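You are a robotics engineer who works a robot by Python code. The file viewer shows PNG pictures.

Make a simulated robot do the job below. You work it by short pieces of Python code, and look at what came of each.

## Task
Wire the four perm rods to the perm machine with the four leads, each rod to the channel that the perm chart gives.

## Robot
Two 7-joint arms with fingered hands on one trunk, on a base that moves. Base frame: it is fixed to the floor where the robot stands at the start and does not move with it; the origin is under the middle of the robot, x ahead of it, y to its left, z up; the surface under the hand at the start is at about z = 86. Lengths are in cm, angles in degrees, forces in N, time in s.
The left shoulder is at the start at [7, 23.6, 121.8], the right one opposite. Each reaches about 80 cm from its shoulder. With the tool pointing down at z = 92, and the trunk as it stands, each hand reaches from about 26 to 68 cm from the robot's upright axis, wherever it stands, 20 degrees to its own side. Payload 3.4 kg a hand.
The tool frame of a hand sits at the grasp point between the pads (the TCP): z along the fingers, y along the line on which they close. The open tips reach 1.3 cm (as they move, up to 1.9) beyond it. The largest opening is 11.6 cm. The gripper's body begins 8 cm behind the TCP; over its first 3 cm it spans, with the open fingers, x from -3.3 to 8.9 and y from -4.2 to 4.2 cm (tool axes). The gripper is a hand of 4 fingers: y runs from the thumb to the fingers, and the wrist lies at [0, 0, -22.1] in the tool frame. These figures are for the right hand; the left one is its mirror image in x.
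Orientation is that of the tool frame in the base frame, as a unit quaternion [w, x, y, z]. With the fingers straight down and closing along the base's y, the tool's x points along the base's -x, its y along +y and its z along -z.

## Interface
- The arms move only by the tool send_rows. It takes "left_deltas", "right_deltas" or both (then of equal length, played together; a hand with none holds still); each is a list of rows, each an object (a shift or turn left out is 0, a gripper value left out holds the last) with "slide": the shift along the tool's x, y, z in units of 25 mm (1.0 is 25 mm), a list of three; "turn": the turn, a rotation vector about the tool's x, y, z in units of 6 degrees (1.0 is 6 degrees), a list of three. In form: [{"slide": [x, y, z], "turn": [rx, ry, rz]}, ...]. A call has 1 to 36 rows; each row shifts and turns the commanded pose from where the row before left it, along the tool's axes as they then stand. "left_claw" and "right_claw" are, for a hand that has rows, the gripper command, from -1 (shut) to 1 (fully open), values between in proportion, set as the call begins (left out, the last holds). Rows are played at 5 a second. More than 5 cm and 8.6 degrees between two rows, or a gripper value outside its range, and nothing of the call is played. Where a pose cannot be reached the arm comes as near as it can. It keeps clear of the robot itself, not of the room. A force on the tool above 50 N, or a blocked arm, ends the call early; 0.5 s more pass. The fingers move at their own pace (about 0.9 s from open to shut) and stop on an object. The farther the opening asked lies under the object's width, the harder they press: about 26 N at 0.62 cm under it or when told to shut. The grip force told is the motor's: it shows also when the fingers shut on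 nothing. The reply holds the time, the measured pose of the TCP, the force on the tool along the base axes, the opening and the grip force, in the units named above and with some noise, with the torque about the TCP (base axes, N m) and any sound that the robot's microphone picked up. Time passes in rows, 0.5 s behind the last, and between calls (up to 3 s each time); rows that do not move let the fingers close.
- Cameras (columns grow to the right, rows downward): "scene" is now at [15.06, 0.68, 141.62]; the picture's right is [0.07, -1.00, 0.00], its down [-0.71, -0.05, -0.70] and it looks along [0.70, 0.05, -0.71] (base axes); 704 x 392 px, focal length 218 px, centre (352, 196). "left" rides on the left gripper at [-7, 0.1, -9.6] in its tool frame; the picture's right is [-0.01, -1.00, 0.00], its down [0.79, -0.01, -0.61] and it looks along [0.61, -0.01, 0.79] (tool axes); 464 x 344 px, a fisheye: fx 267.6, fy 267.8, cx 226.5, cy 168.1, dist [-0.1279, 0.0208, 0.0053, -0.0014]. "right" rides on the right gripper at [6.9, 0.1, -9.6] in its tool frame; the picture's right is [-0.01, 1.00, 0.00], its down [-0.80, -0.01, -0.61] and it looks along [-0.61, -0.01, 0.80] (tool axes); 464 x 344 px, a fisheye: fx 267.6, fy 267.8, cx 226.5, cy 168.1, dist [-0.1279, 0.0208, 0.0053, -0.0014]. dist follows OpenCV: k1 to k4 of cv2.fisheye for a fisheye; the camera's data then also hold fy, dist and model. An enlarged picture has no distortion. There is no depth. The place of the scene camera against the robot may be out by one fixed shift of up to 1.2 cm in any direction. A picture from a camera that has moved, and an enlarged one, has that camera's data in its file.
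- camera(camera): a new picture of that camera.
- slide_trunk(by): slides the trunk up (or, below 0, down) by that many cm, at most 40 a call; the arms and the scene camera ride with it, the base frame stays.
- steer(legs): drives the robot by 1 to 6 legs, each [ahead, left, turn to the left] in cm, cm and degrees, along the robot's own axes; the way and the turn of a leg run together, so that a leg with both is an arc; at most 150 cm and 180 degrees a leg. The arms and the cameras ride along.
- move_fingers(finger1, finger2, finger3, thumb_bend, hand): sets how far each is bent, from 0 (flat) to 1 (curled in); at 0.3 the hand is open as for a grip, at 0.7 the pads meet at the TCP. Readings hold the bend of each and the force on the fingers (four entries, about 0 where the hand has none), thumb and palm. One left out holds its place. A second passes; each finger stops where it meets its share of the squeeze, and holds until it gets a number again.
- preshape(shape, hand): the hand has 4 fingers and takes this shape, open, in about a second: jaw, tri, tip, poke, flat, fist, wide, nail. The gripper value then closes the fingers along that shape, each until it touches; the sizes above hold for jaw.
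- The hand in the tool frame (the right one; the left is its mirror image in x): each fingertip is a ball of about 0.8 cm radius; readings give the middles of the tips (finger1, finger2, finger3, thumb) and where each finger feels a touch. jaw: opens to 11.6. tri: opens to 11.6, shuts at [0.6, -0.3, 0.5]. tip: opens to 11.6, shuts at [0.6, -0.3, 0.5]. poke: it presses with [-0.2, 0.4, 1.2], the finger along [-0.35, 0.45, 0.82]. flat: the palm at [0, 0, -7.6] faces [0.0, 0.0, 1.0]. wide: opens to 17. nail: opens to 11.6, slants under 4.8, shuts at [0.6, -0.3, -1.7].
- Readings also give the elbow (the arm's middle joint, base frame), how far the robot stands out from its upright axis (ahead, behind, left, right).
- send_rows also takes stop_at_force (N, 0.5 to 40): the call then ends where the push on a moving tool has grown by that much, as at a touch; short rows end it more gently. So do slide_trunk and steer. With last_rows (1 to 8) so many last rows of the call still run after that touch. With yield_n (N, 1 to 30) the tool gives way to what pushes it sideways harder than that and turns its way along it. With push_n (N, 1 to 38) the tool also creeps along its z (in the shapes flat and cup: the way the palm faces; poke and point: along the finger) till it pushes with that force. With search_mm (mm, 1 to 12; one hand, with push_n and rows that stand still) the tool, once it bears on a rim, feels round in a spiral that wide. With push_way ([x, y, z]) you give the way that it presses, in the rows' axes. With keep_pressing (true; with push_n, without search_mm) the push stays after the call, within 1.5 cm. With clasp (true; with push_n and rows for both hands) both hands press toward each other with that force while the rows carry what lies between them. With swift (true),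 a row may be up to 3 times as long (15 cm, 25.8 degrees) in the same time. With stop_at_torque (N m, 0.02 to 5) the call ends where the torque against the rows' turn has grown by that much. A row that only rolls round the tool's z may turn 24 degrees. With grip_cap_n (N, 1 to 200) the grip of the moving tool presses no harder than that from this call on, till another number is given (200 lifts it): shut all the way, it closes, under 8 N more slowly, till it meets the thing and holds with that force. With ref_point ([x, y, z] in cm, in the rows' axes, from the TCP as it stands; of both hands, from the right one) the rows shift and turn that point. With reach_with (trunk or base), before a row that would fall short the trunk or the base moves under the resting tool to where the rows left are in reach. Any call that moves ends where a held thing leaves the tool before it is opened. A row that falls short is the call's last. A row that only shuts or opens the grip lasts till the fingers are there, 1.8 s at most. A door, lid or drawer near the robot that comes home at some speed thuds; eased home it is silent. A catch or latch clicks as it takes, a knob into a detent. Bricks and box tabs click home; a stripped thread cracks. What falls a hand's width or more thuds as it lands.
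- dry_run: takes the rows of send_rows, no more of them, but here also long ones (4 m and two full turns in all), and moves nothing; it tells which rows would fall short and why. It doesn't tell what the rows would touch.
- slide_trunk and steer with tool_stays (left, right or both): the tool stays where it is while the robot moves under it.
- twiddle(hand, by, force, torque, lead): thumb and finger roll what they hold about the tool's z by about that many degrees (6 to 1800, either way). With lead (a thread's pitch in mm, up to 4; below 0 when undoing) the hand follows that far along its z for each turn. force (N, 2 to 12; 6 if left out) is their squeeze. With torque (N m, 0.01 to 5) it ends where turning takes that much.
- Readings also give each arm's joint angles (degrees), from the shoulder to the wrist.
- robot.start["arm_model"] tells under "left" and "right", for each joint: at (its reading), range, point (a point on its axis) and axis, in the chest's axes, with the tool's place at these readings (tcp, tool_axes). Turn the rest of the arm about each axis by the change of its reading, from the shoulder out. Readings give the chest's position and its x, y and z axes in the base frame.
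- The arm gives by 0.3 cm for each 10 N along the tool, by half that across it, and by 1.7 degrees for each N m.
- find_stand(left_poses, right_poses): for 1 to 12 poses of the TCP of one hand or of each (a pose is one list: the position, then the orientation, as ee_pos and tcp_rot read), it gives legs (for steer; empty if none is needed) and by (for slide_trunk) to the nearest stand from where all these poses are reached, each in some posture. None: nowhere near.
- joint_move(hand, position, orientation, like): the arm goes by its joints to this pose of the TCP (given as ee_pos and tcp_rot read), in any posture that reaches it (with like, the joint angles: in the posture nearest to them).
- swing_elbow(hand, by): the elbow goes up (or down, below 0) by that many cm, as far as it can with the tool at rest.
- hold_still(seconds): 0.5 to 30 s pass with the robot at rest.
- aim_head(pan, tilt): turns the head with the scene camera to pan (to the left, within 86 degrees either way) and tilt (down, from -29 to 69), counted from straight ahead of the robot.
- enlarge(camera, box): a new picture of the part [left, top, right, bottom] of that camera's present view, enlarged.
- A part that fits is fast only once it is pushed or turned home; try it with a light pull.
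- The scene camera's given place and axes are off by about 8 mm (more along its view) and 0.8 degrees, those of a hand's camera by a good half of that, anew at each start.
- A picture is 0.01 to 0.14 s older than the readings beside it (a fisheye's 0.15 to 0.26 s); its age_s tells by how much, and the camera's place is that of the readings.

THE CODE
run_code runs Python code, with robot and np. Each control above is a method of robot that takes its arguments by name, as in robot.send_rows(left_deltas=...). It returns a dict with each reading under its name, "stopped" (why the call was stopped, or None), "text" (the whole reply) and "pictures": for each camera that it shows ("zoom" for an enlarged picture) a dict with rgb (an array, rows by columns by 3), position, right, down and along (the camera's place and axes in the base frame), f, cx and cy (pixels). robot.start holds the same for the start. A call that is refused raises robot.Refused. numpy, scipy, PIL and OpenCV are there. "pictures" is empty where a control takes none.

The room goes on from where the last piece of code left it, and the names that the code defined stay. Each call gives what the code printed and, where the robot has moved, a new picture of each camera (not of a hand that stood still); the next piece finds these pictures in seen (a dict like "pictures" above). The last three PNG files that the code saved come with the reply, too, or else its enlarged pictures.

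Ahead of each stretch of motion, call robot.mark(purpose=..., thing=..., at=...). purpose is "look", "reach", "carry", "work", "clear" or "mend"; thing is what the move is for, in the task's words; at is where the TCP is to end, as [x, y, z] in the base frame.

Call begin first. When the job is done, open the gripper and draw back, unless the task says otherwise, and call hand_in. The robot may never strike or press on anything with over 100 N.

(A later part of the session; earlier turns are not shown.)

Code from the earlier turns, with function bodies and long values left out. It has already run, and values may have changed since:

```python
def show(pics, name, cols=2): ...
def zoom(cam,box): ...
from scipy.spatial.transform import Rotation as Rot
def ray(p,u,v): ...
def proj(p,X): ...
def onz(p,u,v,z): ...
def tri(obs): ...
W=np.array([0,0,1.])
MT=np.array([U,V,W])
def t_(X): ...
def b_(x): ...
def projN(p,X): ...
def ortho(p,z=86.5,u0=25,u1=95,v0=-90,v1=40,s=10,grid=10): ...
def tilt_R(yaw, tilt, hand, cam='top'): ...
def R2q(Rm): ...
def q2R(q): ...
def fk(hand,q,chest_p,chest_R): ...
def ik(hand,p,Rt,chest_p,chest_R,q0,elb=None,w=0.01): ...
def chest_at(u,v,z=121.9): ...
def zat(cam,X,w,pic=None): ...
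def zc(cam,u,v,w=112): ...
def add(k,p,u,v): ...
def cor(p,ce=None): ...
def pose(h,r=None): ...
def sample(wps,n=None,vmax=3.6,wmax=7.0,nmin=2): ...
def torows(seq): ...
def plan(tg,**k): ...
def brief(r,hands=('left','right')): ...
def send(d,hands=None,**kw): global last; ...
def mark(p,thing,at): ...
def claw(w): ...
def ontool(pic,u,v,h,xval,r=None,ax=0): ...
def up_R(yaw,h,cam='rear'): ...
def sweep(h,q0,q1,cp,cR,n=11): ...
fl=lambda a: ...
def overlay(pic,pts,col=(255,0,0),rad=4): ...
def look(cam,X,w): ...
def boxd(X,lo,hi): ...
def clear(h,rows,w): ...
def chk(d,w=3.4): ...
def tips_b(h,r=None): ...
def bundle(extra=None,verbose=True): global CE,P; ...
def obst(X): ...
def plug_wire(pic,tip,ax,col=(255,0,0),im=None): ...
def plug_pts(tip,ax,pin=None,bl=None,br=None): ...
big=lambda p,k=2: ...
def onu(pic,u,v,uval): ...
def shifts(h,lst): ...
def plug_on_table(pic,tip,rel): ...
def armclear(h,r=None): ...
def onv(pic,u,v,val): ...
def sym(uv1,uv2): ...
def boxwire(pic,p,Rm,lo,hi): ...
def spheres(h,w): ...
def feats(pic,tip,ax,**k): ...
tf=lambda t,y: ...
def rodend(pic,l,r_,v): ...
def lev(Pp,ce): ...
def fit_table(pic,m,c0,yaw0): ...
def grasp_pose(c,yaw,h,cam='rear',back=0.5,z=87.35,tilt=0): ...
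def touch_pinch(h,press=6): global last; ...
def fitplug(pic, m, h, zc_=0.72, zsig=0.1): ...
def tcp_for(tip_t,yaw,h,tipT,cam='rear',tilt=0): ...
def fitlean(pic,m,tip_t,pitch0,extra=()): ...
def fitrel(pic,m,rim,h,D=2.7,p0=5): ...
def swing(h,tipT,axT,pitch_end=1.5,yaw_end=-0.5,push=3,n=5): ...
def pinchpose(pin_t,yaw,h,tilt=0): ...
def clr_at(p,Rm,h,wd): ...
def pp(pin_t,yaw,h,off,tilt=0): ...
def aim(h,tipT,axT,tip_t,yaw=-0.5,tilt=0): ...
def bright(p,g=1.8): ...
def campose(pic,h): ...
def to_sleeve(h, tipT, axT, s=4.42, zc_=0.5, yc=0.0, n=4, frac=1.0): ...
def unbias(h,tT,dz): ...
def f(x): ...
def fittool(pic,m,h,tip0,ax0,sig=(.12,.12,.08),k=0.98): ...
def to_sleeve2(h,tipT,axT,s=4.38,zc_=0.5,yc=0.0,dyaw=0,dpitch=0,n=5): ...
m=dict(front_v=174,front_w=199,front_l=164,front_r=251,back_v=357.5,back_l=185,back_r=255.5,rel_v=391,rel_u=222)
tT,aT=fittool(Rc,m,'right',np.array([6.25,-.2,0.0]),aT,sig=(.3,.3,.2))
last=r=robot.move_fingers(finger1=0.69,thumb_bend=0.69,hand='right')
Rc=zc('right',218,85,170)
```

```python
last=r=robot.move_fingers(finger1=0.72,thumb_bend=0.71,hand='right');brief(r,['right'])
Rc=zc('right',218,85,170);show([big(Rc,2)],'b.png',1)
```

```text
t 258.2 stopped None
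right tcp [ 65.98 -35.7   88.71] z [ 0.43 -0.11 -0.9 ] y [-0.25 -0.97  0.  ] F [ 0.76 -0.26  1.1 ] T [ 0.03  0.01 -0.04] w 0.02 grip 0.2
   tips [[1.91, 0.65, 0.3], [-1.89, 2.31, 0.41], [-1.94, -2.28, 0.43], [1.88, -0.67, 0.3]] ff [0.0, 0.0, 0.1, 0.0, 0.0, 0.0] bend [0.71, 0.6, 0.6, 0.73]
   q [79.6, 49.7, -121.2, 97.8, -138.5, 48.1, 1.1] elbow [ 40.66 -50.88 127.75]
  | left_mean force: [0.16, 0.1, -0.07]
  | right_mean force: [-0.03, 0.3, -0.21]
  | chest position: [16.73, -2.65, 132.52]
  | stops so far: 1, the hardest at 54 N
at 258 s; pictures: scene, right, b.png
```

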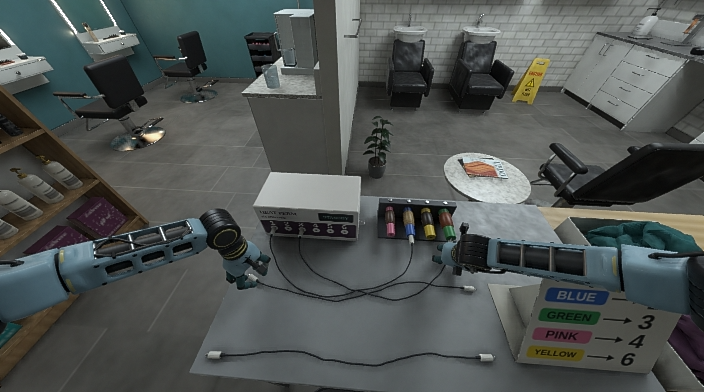

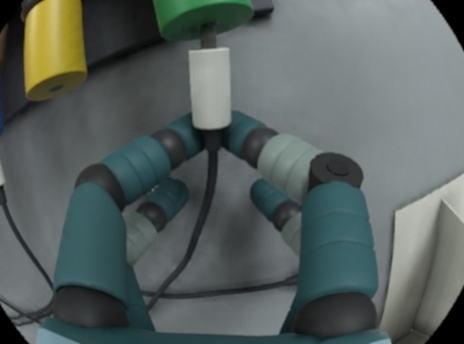

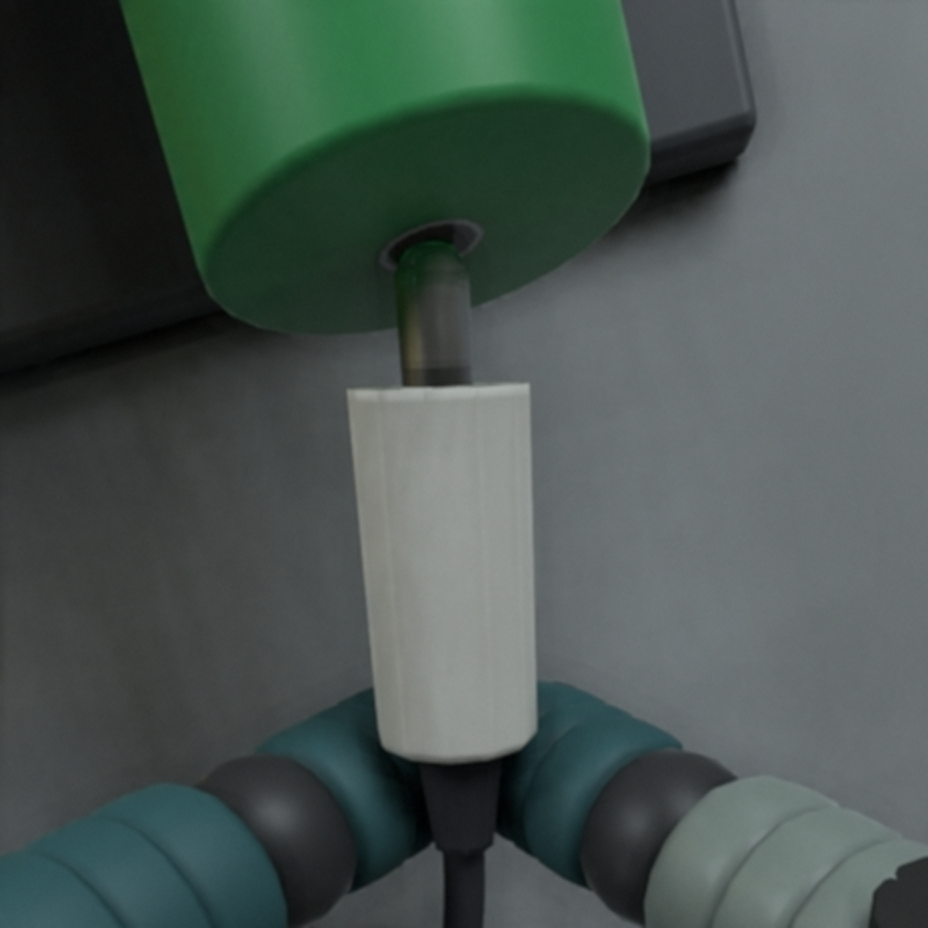

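```python
Rc=zc('right',218,85,170)
m=dict(front_v=191,front_w=196,front_l=173.5,front_r=264.5,back_v=382,back_l=190,back_r=268,rel_v=425,rel_u=231)
tT,aT=fittool(Rc,m,'right',np.array([6.25,-.1,-0.1]),np.array([1,0,.05]),sig=(.2,.2,.15))
Ra=zc('right',210,40,70);show([big(bright(Ra,1.6),2)],'b.png',1)
```

```text
tipT [ 6.23 -0.06 -0.16] axT [ 0.99 -0.01  0.15] world pitch 17.4 yaw -13.6 res [ 0.1  0.1  0.   0.1 -0.4 -0.5 -0.2  0.1  0.5 -0.1  0.2 -0.4]
  tip [ 71.39 -36.9   91.55] sleeve in tool [ 1.98 -0.01 -0.81] sleeve [ 67.4  -35.93  90.26]
at 259 s; pictures: fit.png, b.png
```

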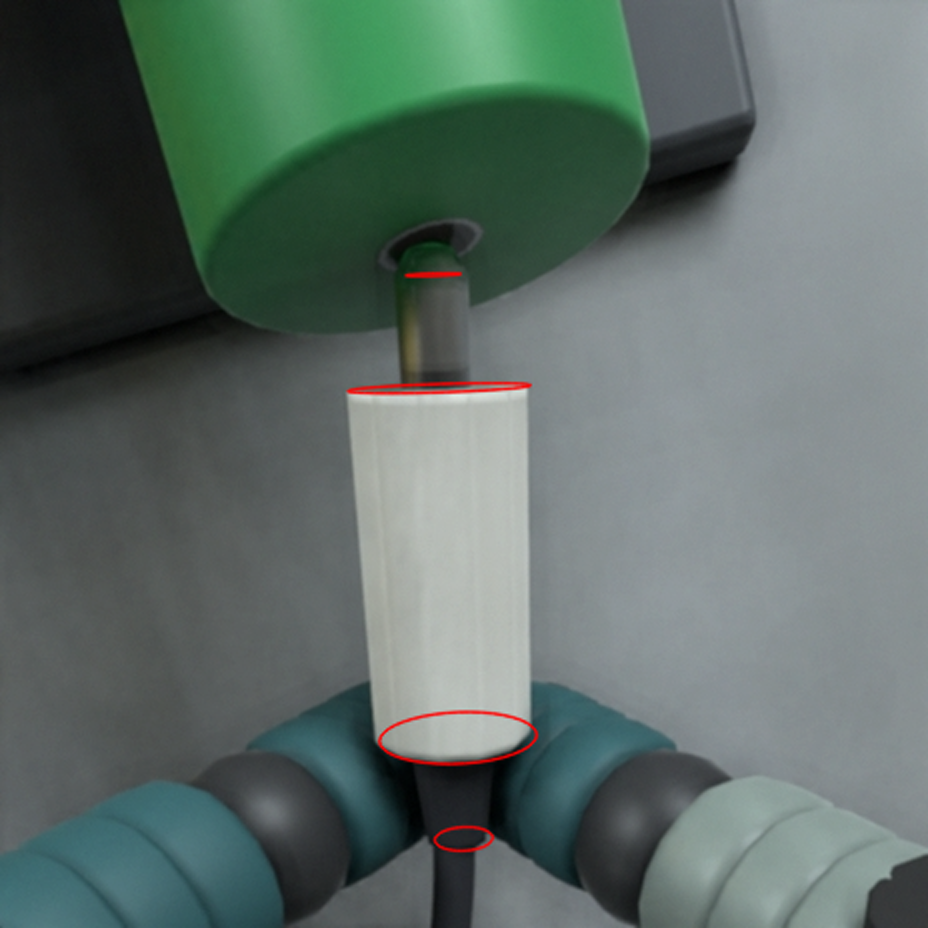

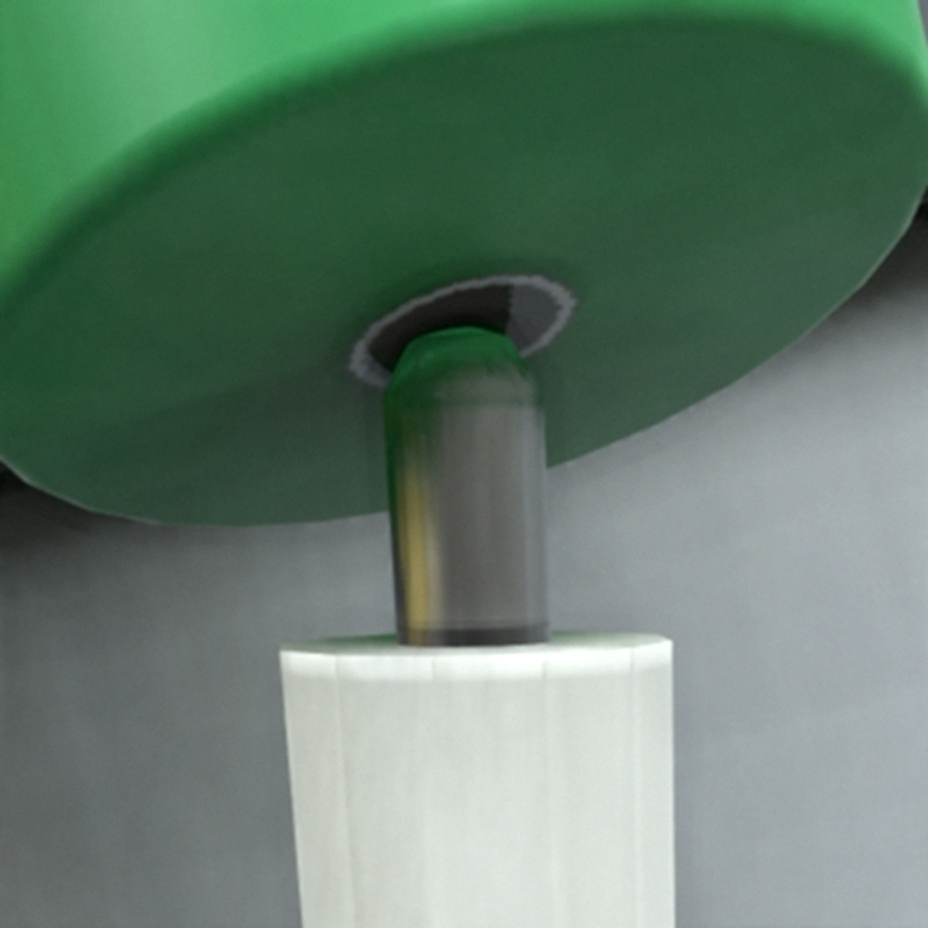

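```python
r=send({'right_deltas':[{},{},{'slide':fl(np.array([0,0,-.09])/2.5)},{'slide':fl(np.array([0,0,-.09])/2.5)}]},right_claw=claw(2.9))
Rc=zc('right',218,85,170);show([big(Rc,2)],'b.png',1)
```

```text
t 260.2 stopped None
right tcp [ 65.87 -35.74  88.81] z [ 0.43 -0.11 -0.9 ] y [-0.25 -0.97  0.  ] F [ 0.5  -0.39 -1.  ] T [-0.01  0.01 -0.04] w 2.91 grip 0.1
   tips [[1.9, 2.17, 0.46], [-1.95, 2.21, 0.45], [-1.82, -2.33, 0.51], [1.88, -2.2, 0.35]] ff [0.1, 0.0, 0.0, 0.0, 0.1, 0.0] bend [0.6, 0.6, 0.6, 0.6]
   q [79.7, 50.0, -121.1, 98.4, -138.5, 48.4, 1.1] elbow [ 40.18 -51.39 127.8 ]
  | right joints allow a turn about the tool's z of: [190.0, -190.0]
  | chest position: [16.73, -2.66, 132.52]
  | stops so far: 1, the hardest at 54 N
at 260 s; pictures: scene, right, b.png
```

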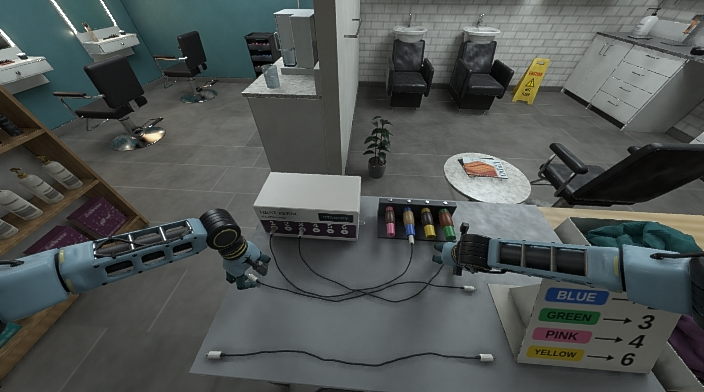

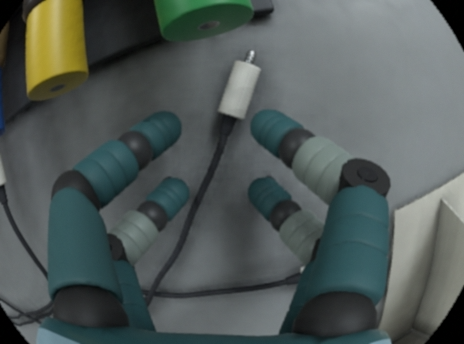

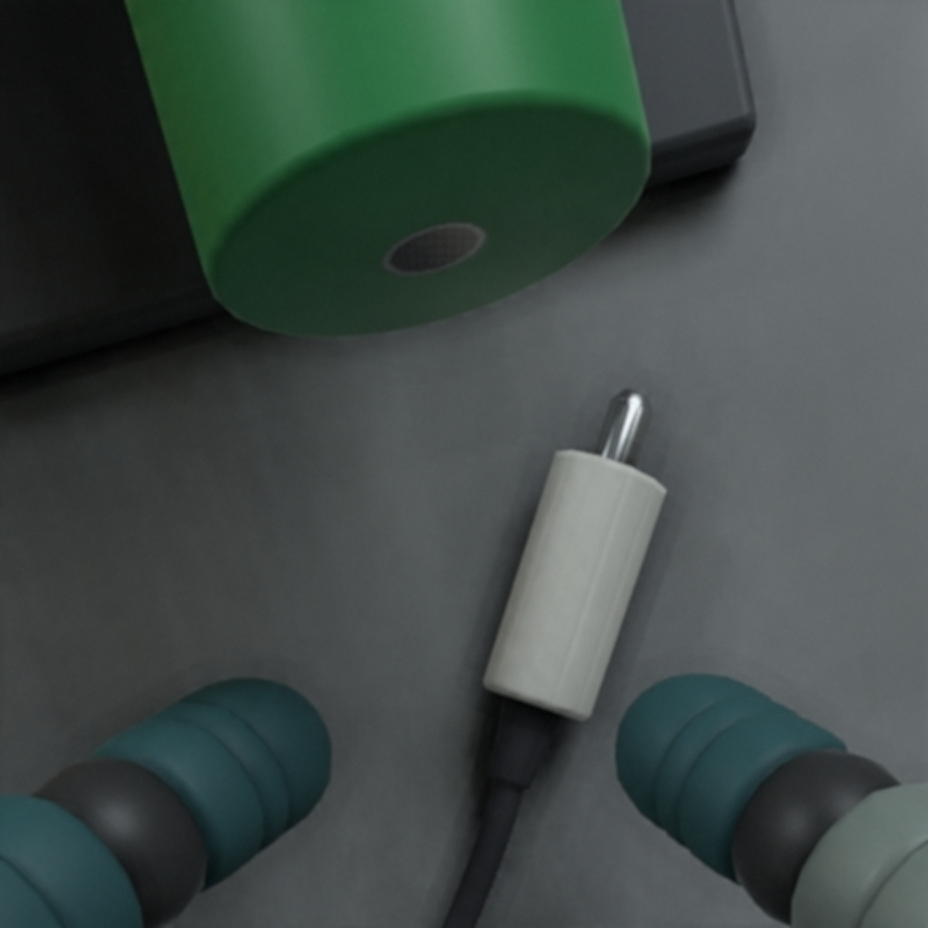

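```python
Rc=zc('right',230,95,150);show([big(Rc,2)],'b.png',1)
S4=look('scene',b_((62,-30,86.7)),110);show([big(S4,2)],'a.png',1)
```

```text
at 260 s; pictures: b.png, a.png
```

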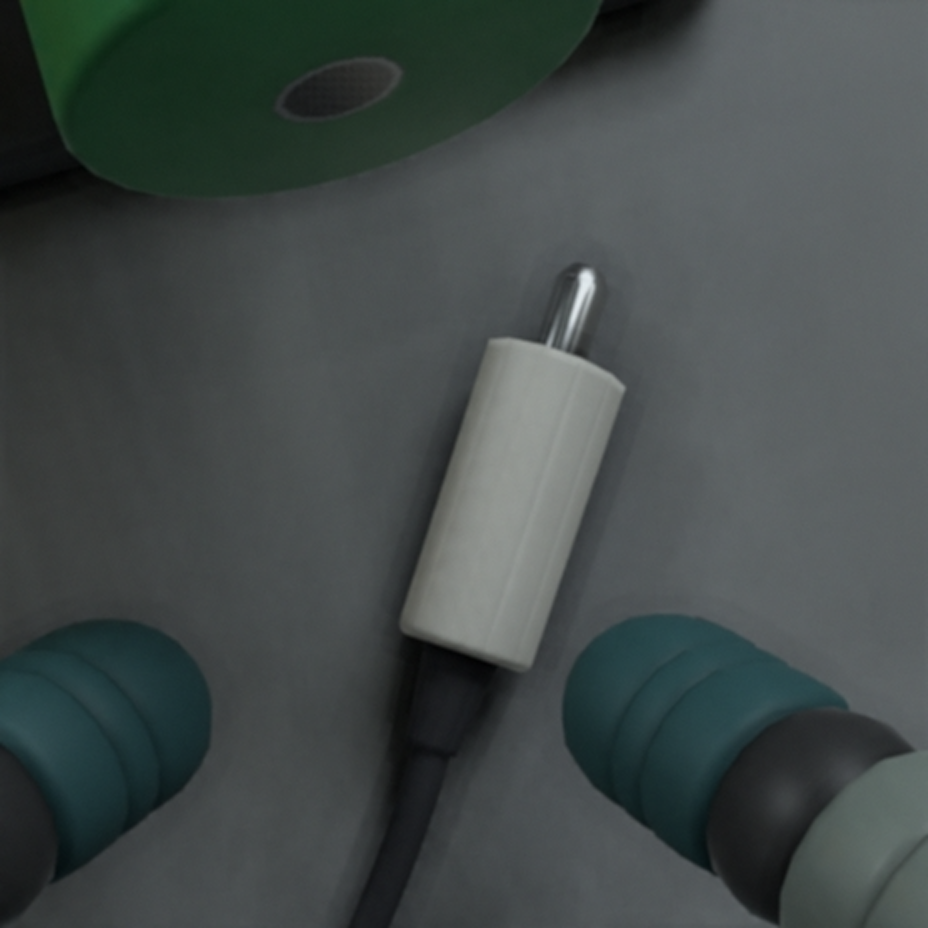

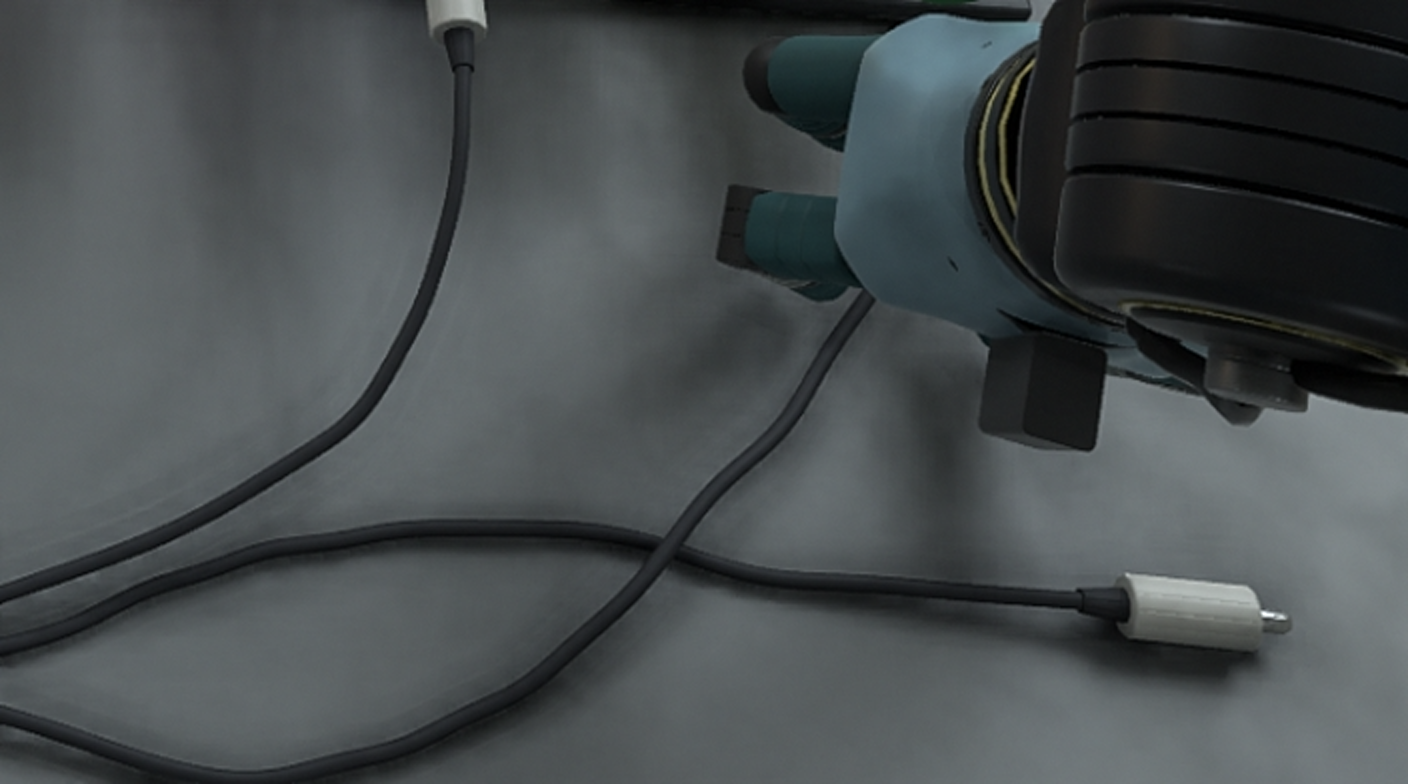

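```python
c,yw=plug_on_table(Rc,(292,132),(216,373))
a=t_(onz(cor(Rc),278,183,86.7));b=t_(onz(cor(Rc),233,322,86.7));print(a,b,(a+b)/2,np.linalg.norm(a-b))
def dense(h,w):
    S=[];sx=1 if h=='right' else -1
    for x in(-1.9,1.9):
        for s in(-1,1):
            ch=np.array([(x,s*(w/2+.8),.5,.8),(x,s*(w*.4+2.3),-1.4,.9),(x,s*(5.2+w*.11),-3.2,1.1),(x,s*4.0,-7,1.25),(x*.75,s*2.4,-10,1.9)])
            for i in range(4): S+=[ch[i]+(ch[i+1]-ch[i])*k for k in np.linspace(0,1,6)]
    S+=[np.array((7*sx,0,-9.8,2.1))];S=np.array(S);return S[:,:3],S[:,3]
def clr2(p,Rm,h,wd):
    C,rad=dense(h,wd);X=(p+C@Rm.T)@MT.T;out={}
    for k,(v,rr) in dict(pink=(-17.43,1.2),blue=(-23.9,1.35),yellow=(-30.41,1.5),green=(-36.9,1.65)).items():
        rad_=np.maximum(np.hypot(X[:,1]-v,X[:,2]-91.47)-rr,0);du=np.maximum(71.45-X[:,0],0);dd=np.hypot(rad_,du)-rad;out[k]=round(float(dd.min()),2)
    return out
for yy in (yw,yw+8,yw+15):
  for bk in(.5,.75):
    ax=np.array([np.cos(np.radians(yw)),np.sin(np.radians(yw)),0]);pin=c-ax*bk
    Rm=tilt_R(yy,-1,'right','top');p=b_((pin[0],pin[1],87.35))-Rm[:,0]*1.9;p[2]=87.42
    print(round(yy),bk,t_(p),clr2(p,Rm,'right',1.6))
```

```text
plug centre [ 69.17 -37.7   86.7 ] yaw -32.9 len 4.72
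[ 70.35 -38.51  86.7 ] [ 68.07 -37.01  86.7 ] [ 69.21 -37.76  86.7 ] 2.728538175060991
-33 0.5 [ 67.16 -36.4   87.42] {'pink': 11.52, 'blue': 5.28, 'yellow': 0.08, 'green': 0.69}
-33 0.75 [ 66.95 -36.26  87.42] {'pink': 11.44, 'blue': 5.27, 'yellow': -0.04, 'green': 0.84}
-25 0.5 [ 67.03 -36.63  87.42] {'pink': 11.85, 'blue': 5.83, 'yellow': -0.18, 'green': 1.09}
-25 0.75 [ 66.82 -36.49  87.42] {'pink': 11.78, 'blue': 5.83, 'yellow': -0.17, 'green': 1.28}
-18 0.5 [ 66.94 -36.84  87.42] {'pink': 12.27, 'blue': 6.09, 'yellow': 0.07, 'green': 1.47}
-18 0.75 [ 66.73 -36.71  87.42] {'pink': 12.22, 'blue': 5.99, 'yellow': 0.2, 'green': 1.68}
at 260 s; pictures: none, as the robot has not moved
```

```python
c=np.array([69.2,-37.73,86.7]);yw=-32
side=np.array([np.sin(np.radians(yw)),-np.cos(np.radians(yw)),0])
p,Rm=grasp_pose(c+side*1.1,yw,'right','front',0.55,z=87.7,tilt=-1.5)
print(t_(p),clr2(p-W*.3,Rm,'right',4.2),clr2(p-W*.3,Rm,'right',1.6))
mid=(b_((65.9,-36.7,88.95)),tilt_R(-27,8,'right','top'))
d=plan({'right':[mid,(p,Rm)]},vmax=1.0,wmax=5.5);chk(d,4.2)
pp_,RR=pose('right')
for rw in d['right_deltas']:
    pp_=pp_+RR@np.array(rw.get('slide',[0,0,0]))*2.5;RR=RR@Rot.from_rotvec(np.radians(6*np.array(rw.get('turn',[0,0,0])))).as_matrix();print(min(clr2(pp_,RR,'right',4.2).values()),end=' ')
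```

```text
[ 66.52 -37.35  87.7 ] {'pink': 12.34, 'blue': 6.16, 'yellow': 0.74, 'green': 0.1} {'pink': 12.61, 'blue': 6.45, 'yellow': 0.99, 'green': 0.02}
right 9 rows; clearance {'rods': (-0.7, 'knuckle', 8), 'rack': (7.8, 'camera', 8), 'chart': (9.3, 'knuckle', 8), 'table': (0.4, 'tip', 8)}
every row is in reach
2.59 2.36 1.9 1.43 0.98 0.62 0.36 0.46 0.17
at 260 s; pictures: scene
```

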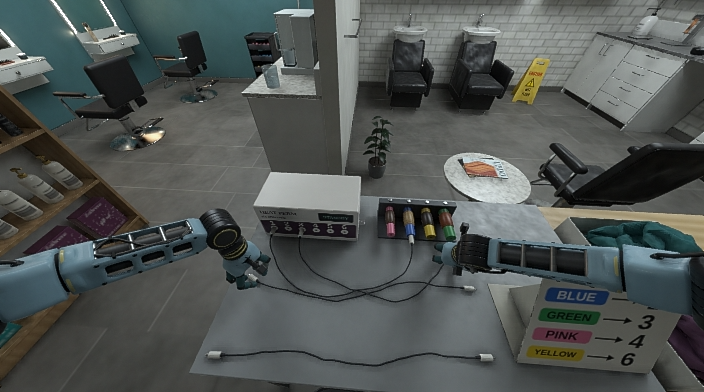

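```python
res=[]
ax=np.array([np.cos(np.radians(-33)),np.sin(np.radians(-33)),0]);side=np.array([ax[1],-ax[0],0])
for off in(0.3,.5,.7,.9,1.1,1.3):
  for yy in(-22,-25,-28,-31,-34):
    for tl in(-1,):
      pin=c-ax*.7+side*off;Rm=tilt_R(yy,tl,'right','top');p=b_((pin[0],pin[1],87.35))-Rm[:,0]*1.9;p[2]=87.42
      wd=2*(off+1.0);k=min(min(clr2(p,Rm,'right',wd).values()),min(clr2(p,Rm,'right',1.2).values()));res.append((k,off,yy,tl))
print(sorted(res)[::-1][:12])
```

```text
[(0.85, 1.3, -22, -1), (0.71, 1.3, -25, -1), (0.7, 1.1, -22, -1), (0.61, 1.1, -25, -1), (0.55, 0.9, -22, -1), (0.51, 1.1, -28, -1), (0.47, 1.3, -28, -1), (0.46, 0.9, -25, -1), (0.44, 0.9, -28, -1), (0.4, 0.7, -22, -1), (0.35, 0.9, -31, -1), (0.35, 0.7, -31, -1)]
at 260 s; pictures: none, as the robot has not moved
```

```python
pin=c-ax*.65+side*1.3;Rm=tilt_R(-24,-1.5,'right','top');p=b_((pin[0],pin[1],87.35))-Rm[:,0]*1.9;p[2]=87.7
print(t_(p),clr2(p-W*.3,Rm,'right',4.6))
mid=(b_((65.8,-37.0,88.9)),tilt_R(-21,8,'right','top'))
d=plan({'right':[mid,(p,Rm)]},vmax=1.0,wmax=5.5)
print(robot.dry_run(**d)['text'][:60])
mark('mend','fallen rod plug of the lead',p)
r=send(d,right_claw=claw(4.6),stop_at_force=6);armclear('right')
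Ra=zc('right',215,125,190);show([big(Ra,2)],'b.png',1)
```

```text
[ 66.21 -37.69  87.7 ] {'pink': 12.81, 'blue': 6.88, 'yellow': 0.78, 'green': 0.77}
every row is in reach
right fingertips at the last pose, as 
t 262.3 stopped None
right tcp [ 66.26 -37.6   87.64] z [-0.03  0.01 -1.  ] y [-0.41 -0.91  0.01] F [0.22 0.03 0.6 ] T [0.02 0.03 0.04] w 4.64 grip 0.1
   tips [[1.92, 3.14, 0.44], [-1.85, 3.05, 0.55], [-1.86, -3.1, 0.52], [1.91, -3.07, 0.4]] ff [0.1, 0.1, 0.0, 0.0, 0.0, 0.0] bend [0.54, 0.54, 0.54, 0.54]
   q [76.9, 41.0, -113.0, 69.0, -86.8, 58.2, -37.5] elbow [ 43.13 -47.55 126.25]
  | right joints allow a turn about the tool's z of: [210.0, -130.0]
  | chest position: [16.77, -2.64, 132.52]
  | stops so far: 1, the hardest at 54 N
forearm axis to chart 6.5
at 262 s; pictures: scene, right, b.png
```

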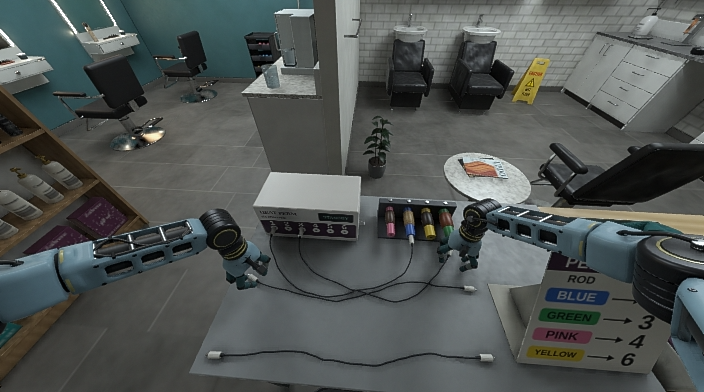

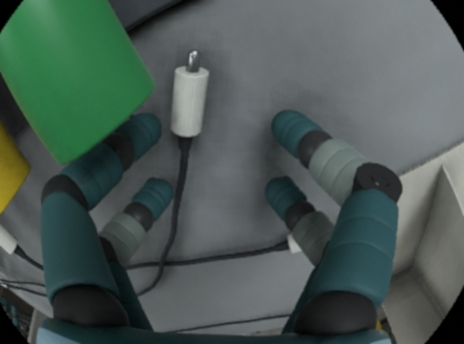

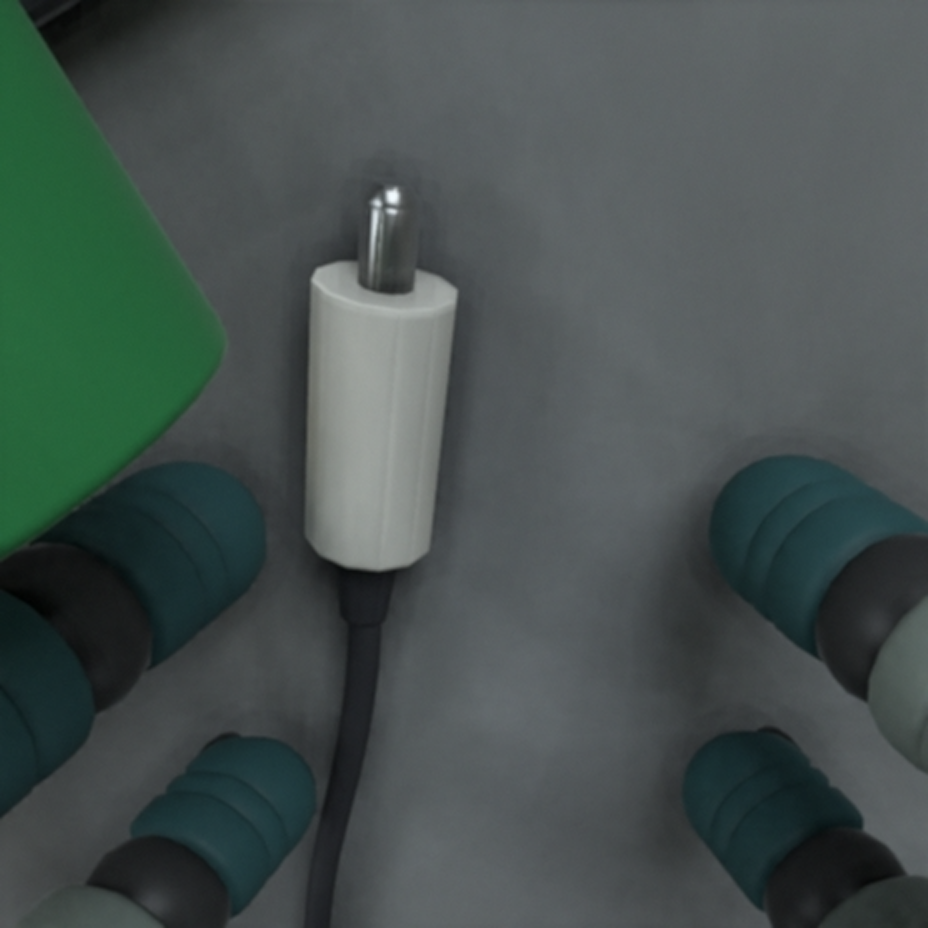

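```python
Rm=pose('right')[1];dn=Rm.T@(-W)
rows=[{'slide':fl((np.array([.11,.05,0])+dn*.05)/2.5)}]*3+[{}]
r=send({'right_deltas':rows},right_claw=claw(1.6))
Ra=zc('right',215,125,150);show([big(Ra,2)],'b.png',1)
```

```text
t 263.7 stopped None
right tcp [ 66.6  -37.76  87.61] z [-0.03  0.01 -1.  ] y [-0.41 -0.91  0.01] F [-0.87  0.83  2.1 ] T [-0.01 -0.01 -0.03] w 1.62 grip 4.8
   tips [[1.87, 1.07, 0.15], [-1.88, 0.83, 0.2], [-1.88, -0.75, 0.16], [1.94, -1.23, 0.27]] ff [2.4, 0.0, 0.0, 0.0, 1.6, 0.0] bend [0.69, 0.7, 0.71, 0.64]
   q [76.6, 40.6, -112.8, 67.7, -86.5, 58.1, -38.5] elbow [ 43.04 -47.53 126.29]
  | right_touch: [[1.84, 0.5, 0.59], -, -, [1.75, -0.75, 0.59]]
  | right joints allow a turn about the tool's z of: [210.0, -130.0]
  | chest position: [16.72, -2.65, 132.52]
  | stops so far: 1, the hardest at 54 N
at 264 s; pictures: scene, right, b.png
```

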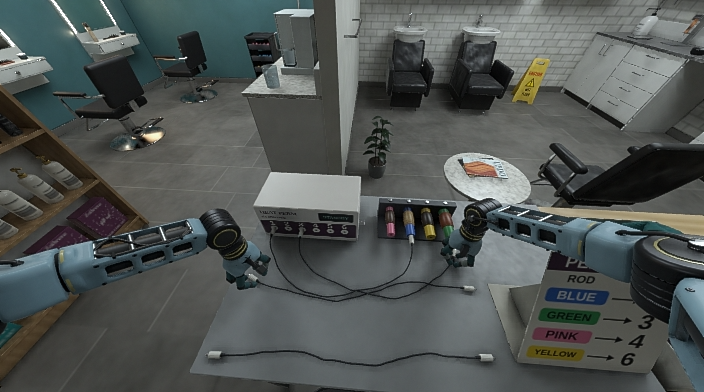

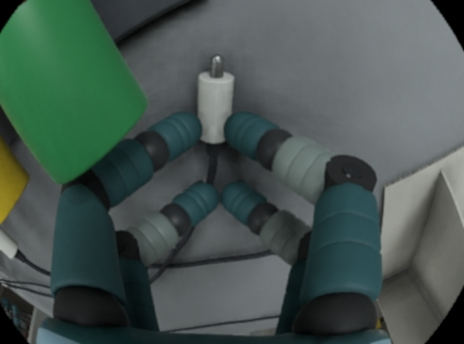

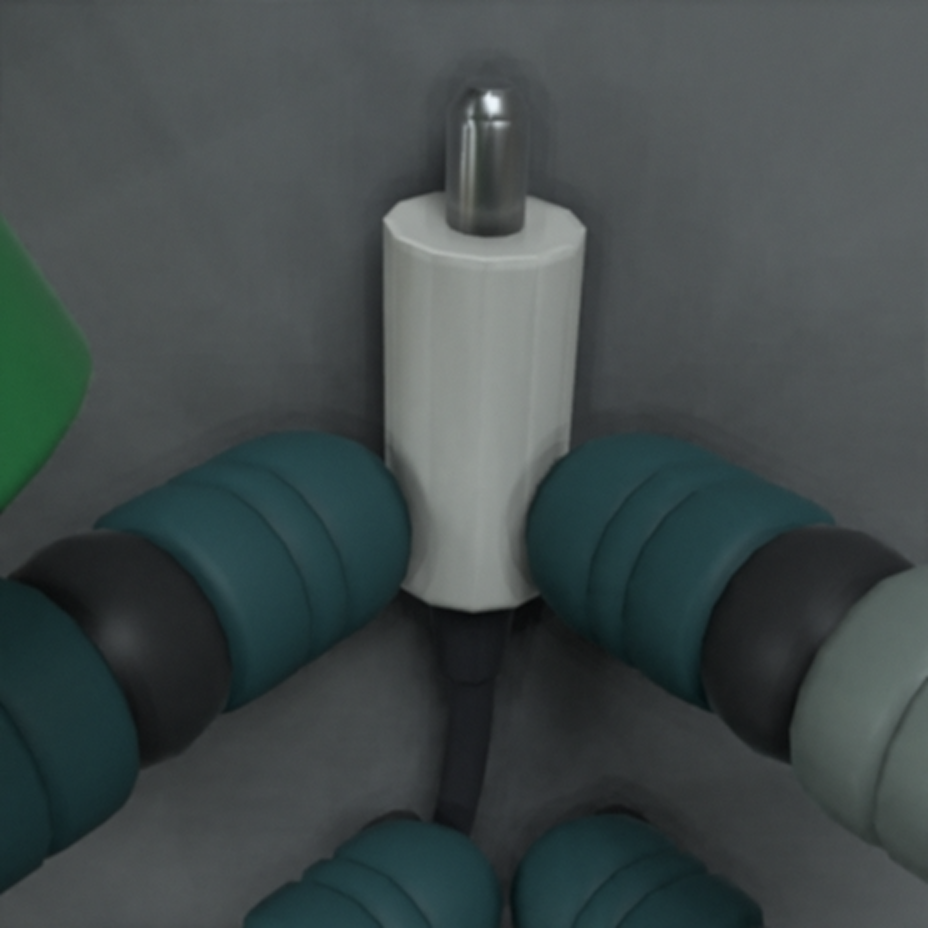

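```python
r=send({'right_deltas':[{},{'slide':fl(np.array([.05,-.05,0])/2.5)},{'slide':fl(np.array([.05,-.05,0])/2.5)}]},right_claw=claw(2.0))
Ra=zc('right',215,125,150);show([big(Ra,2)],'b.png',1)
```

```text
t 265.2 stopped None
right tcp [ 66.5  -37.88  87.57] z [-0.03  0.01 -1.  ] y [-0.41 -0.91  0.01] F [ 0.12 -0.57  1.1 ] T [-0.01  0.    0.  ] w 2.01 grip 0.0
   tips [[1.85, 1.77, 0.46], [-1.92, 1.81, 0.5], [-1.92, -1.9, 0.38], [1.89, -1.85, 0.51]] ff [0.0, 0.1, 0.0, 0.0, 0.0, 0.1] bend [0.63, 0.63, 0.63, 0.63]
   q [76.4, 40.4, -112.6, 67.1, -86.2, 58.2, -38.9] elbow [ 43.18 -47.39 126.24]
  | right joints allow a turn about the tool's z of: [210.0, -130.0]
  | chest position: [16.73, -2.65, 132.52]
  | stops so far: 1, the hardest at 54 N
at 265 s; pictures: scene, right, b.png
```

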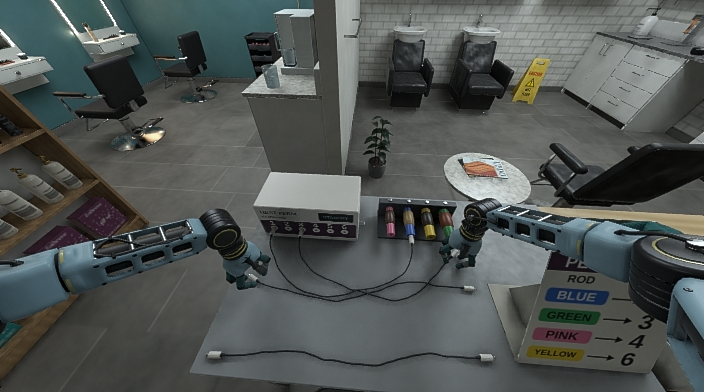

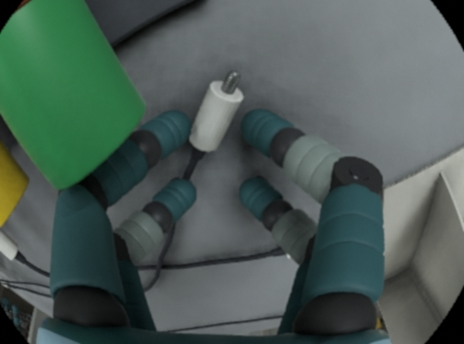

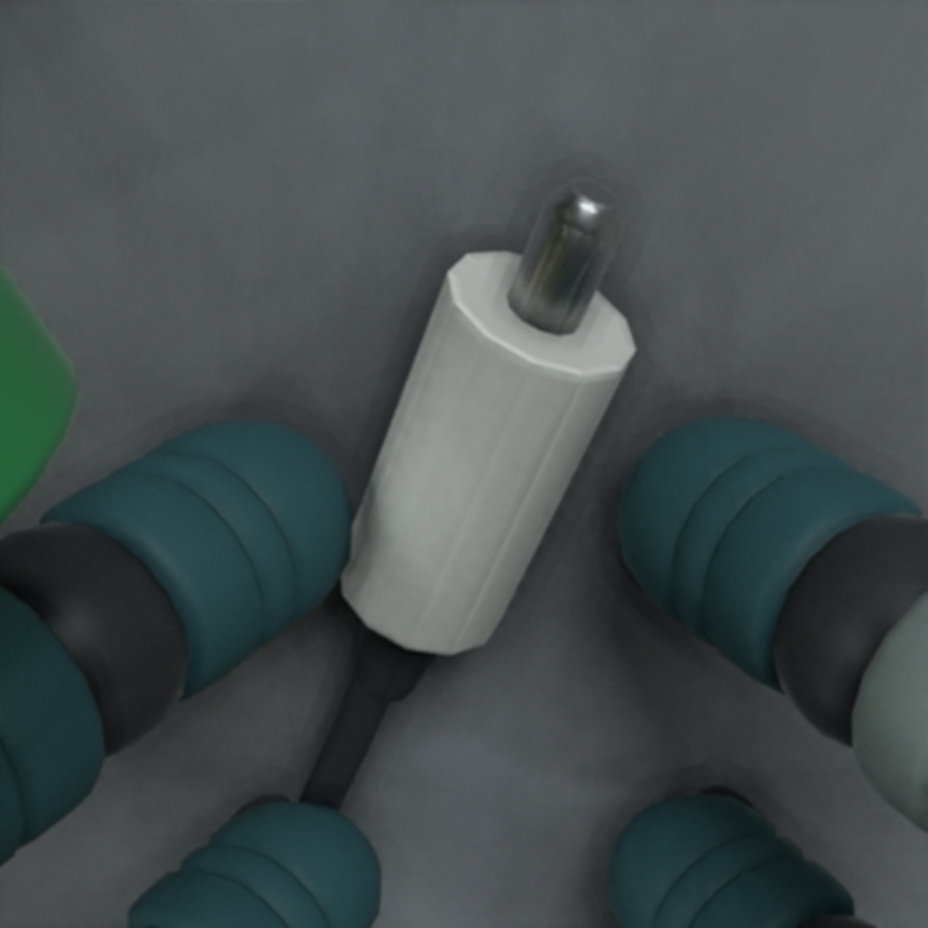

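```python
p0,R0=pose('right');print(clr2(p0,R0,'right',2.0),clr2(p0+b_((-.2,0,.65)),R0,'right',2.0))
r=send({'right_deltas':shifts('right',[(-.1,0,.33)]*2)+[{}]})
Ra=zc('right',215,140,190);show([big(Ra,2)],'b.png',1)
```

```text
{'pink': 13.15, 'blue': 7.12, 'yellow': 1.01, 'green': 0.39} {'pink': 13.2, 'blue': 7.21, 'yellow': 1.03, 'green': 0.66}
t 266.2 stopped None
right tcp [ 66.36 -37.83  88.25] z [-0.03  0.01 -1.  ] y [-0.41 -0.91  0.01] F [ 0.06 -0.44 -0.1 ] T [ 0.   -0.02  0.  ] w 1.9 grip 0.0
   tips [[1.85, 1.77, 0.46], [-1.92, 1.81, 0.5], [-1.92, -1.8, 0.56], [1.89, -1.85, 0.51]] ff [0.0, 0.1, 0.1, 0.0, 0.0, 0.0] bend [0.63, 0.63, 0.63, 0.63]
   q [77.4, 41.4, -112.7, 69.1, -86.7, 58.7, -37.9] elbow [ 42.76 -48.12 126.54]
  | right joints allow a turn about the tool's z of: [210.0, -130.0]
  | chest position: [16.74, -2.65, 132.52]
  | stops so far: 1, the hardest at 54 N
at 266 s; pictures: scene, right, b.png
```

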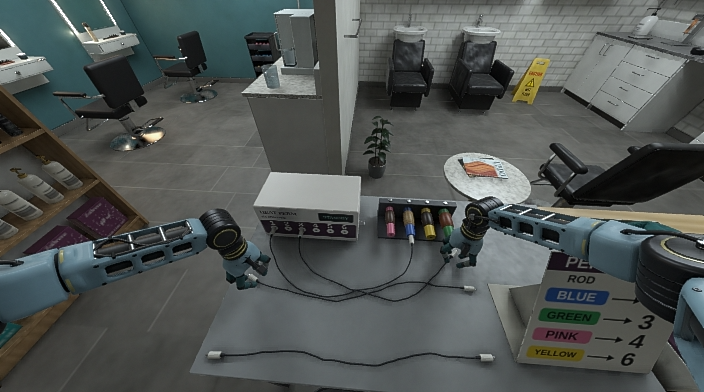

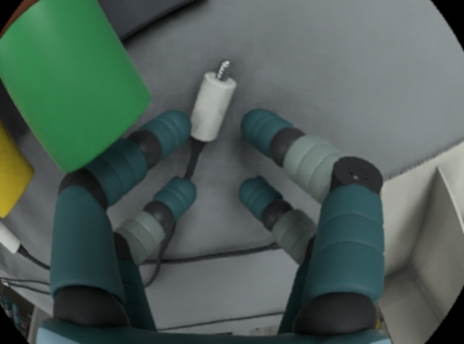

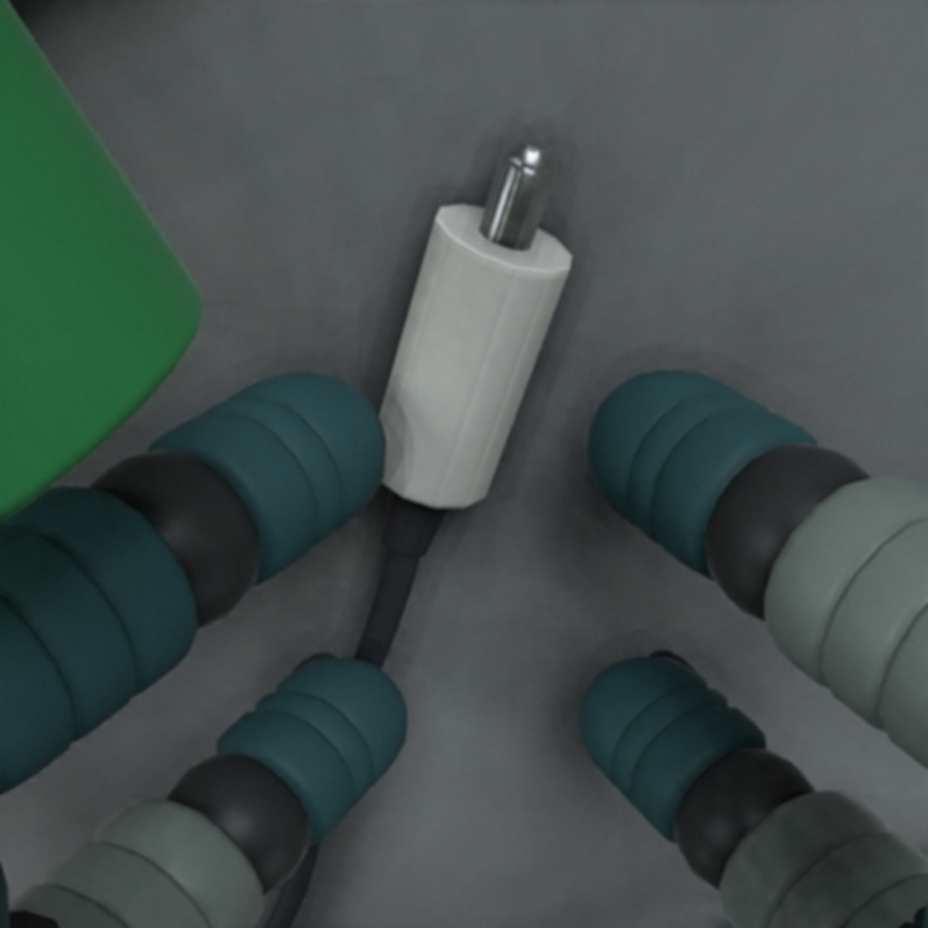

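```python
Ra=zc('right',215,140,190)
c,yw=plug_on_table(Ra,(267,72),(203,274))
a=t_(onz(cor(Ra),252,119,86.7));b=t_(onz(cor(Ra),218,235,86.7));print(a,b,(a+b)/2,np.linalg.norm(a-b))
print('cord',t_(onz(cor(Ra),185,330,86.5)),t_(onz(cor(Ra),147,445,86.3)))
ax=np.array([np.cos(np.radians(yw)),np.sin(np.radians(yw)),0]);side=np.array([ax[1],-ax[0],0])
for yy in(-30,-34,-38,-42,-46):
  for bk in(.6,.8):
    pin=c-ax*bk;Rm=tilt_R(yy,-1,'right','top');p=b_((pin[0],pin[1],87.35))-Rm[:,0]*1.9;p[2]=87.42
    print(yy,bk,t_(p),clr2(p,Rm,'right',1.4),t_(p+Rm@np.array([-1.9,-1.6,0]))[:2])
```

```text
plug centre [ 68.56 -38.49  86.7 ] yaw -43.1 len 4.80
[ 69.64 -39.5   86.7 ] [ 67.6  -37.67  86.7 ] [ 68.62 -38.58  86.7 ] 2.735409364018304
cord [ 65.31 -35.47  86.5 ] [ 61.39 -31.76  86.3 ]
-30 0.6 [ 66.47 -37.13  87.42] {'pink': 12.43, 'blue': 6.36, 'yellow': 0.69, 'green': 0.45} [ 65.63 -34.79]
-30 0.8 [ 66.33 -36.99  87.42] {'pink': 12.35, 'blue': 6.32, 'yellow': 0.62, 'green': 0.64} [ 65.48 -34.66]
-34 0.6 [ 66.54 -37.01  87.42] {'pink': 12.29, 'blue': 6.11, 'yellow': 0.8, 'green': 0.16} [ 65.86 -34.63]
-34 0.8 [ 66.4  -36.88  87.42] {'pink': 12.2, 'blue': 6.06, 'yellow': 0.7, 'green': 0.34} [ 65.72 -34.49]
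-38 0.6 [ 66.62 -36.91  87.42] {'pink': 12.19, 'blue': 5.91, 'yellow': 0.99, 'green': -0.12} [ 66.11 -34.48]
-38 0.8 [ 66.48 -36.77  87.42] {'pink': 12.09, 'blue': 5.86, 'yellow': 0.87, 'green': 0.05} [ 65.96 -34.34]
-42 0.6 [ 66.71 -36.81  87.42] {'pink': 12.13, 'blue': 5.77, 'yellow': 1.23, 'green': -0.38} [ 66.37 -34.35]
-42 0.8 [ 66.56 -36.67  87.42] {'pink': 12.03, 'blue': 5.7, 'yellow': 1.1, 'green': -0.23} [ 66.22 -34.21]
-46 0.6 [ 66.8  -36.71  87.42] {'pink': 12.12, 'blue': 5.68, 'yellow': 0.98, 'green': -0.61} [ 66.63 -34.23]
-46 0.8 [ 66.65 -36.57  87.42] {'pink': 12.01, 'blue': 5.6, 'yellow': 1.13, 'green': -0.48} [ 66.49 -34.1 ]
at 266 s; pictures: 564_zoom.png
```

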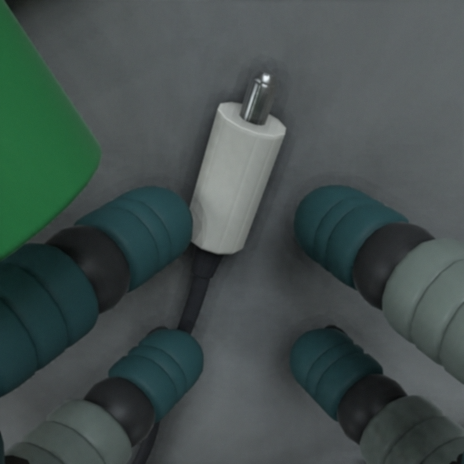

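```python
c=np.array([68.6,-38.55,86.7]);ax=np.array([np.cos(np.radians(-42.5)),np.sin(np.radians(-42.5)),0])
pin=c-ax*.72;Rm=tilt_R(-35,-1.5,'right','top');p=b_((pin[0],pin[1],87.35))-Rm[:,0]*1.9;p[2]=87.85
print(t_(p),clr2(p-W*.4,Rm,'right',1.6))
mark('mend','fallen rod plug of the lead',p-W*.4)
d=plan({'right':[(p+W*.45,Rm),(p,Rm)]},vmax=.5,wmax=4)
r=send(d,stop_at_force=4)
Ra=zc('right',215,125,150);show([big(Ra,2)],'b.png',1)
```

```text
[ 66.51 -36.97  87.85] {'pink': 12.24, 'blue': 6.05, 'yellow': 0.82, 'green': 0.09}
t 267.8 stopped None
right tcp [ 66.62 -36.87  87.84] z [-0.02  0.02 -1.  ] y [-0.57 -0.82 -0.01] F [-0.03  0.22 -0.1 ] T [-0.01 -0.01  0.01] w 1.9 grip 0.1
   tips [[1.85, 1.77, 0.46], [-1.92, 1.81, 0.5], [-1.92, -1.8, 0.56], [1.89, -1.85, 0.51]] ff [0.1, 0.0, 0.1, 0.0, 0.0, 0.0] bend [0.63, 0.63, 0.63, 0.63]
   q [76.6, 40.5, -112.3, 68.6, -86.7, 57.9, -26.5] elbow [ 42.86 -47.53 126.24]
  | right joints allow a turn about the tool's z of: [200.0, -140.0]
  | chest position: [16.76, -2.64, 132.52]
  | stops so far: 1, the hardest at 54 N
at 268 s; pictures: scene, right, b.png
```

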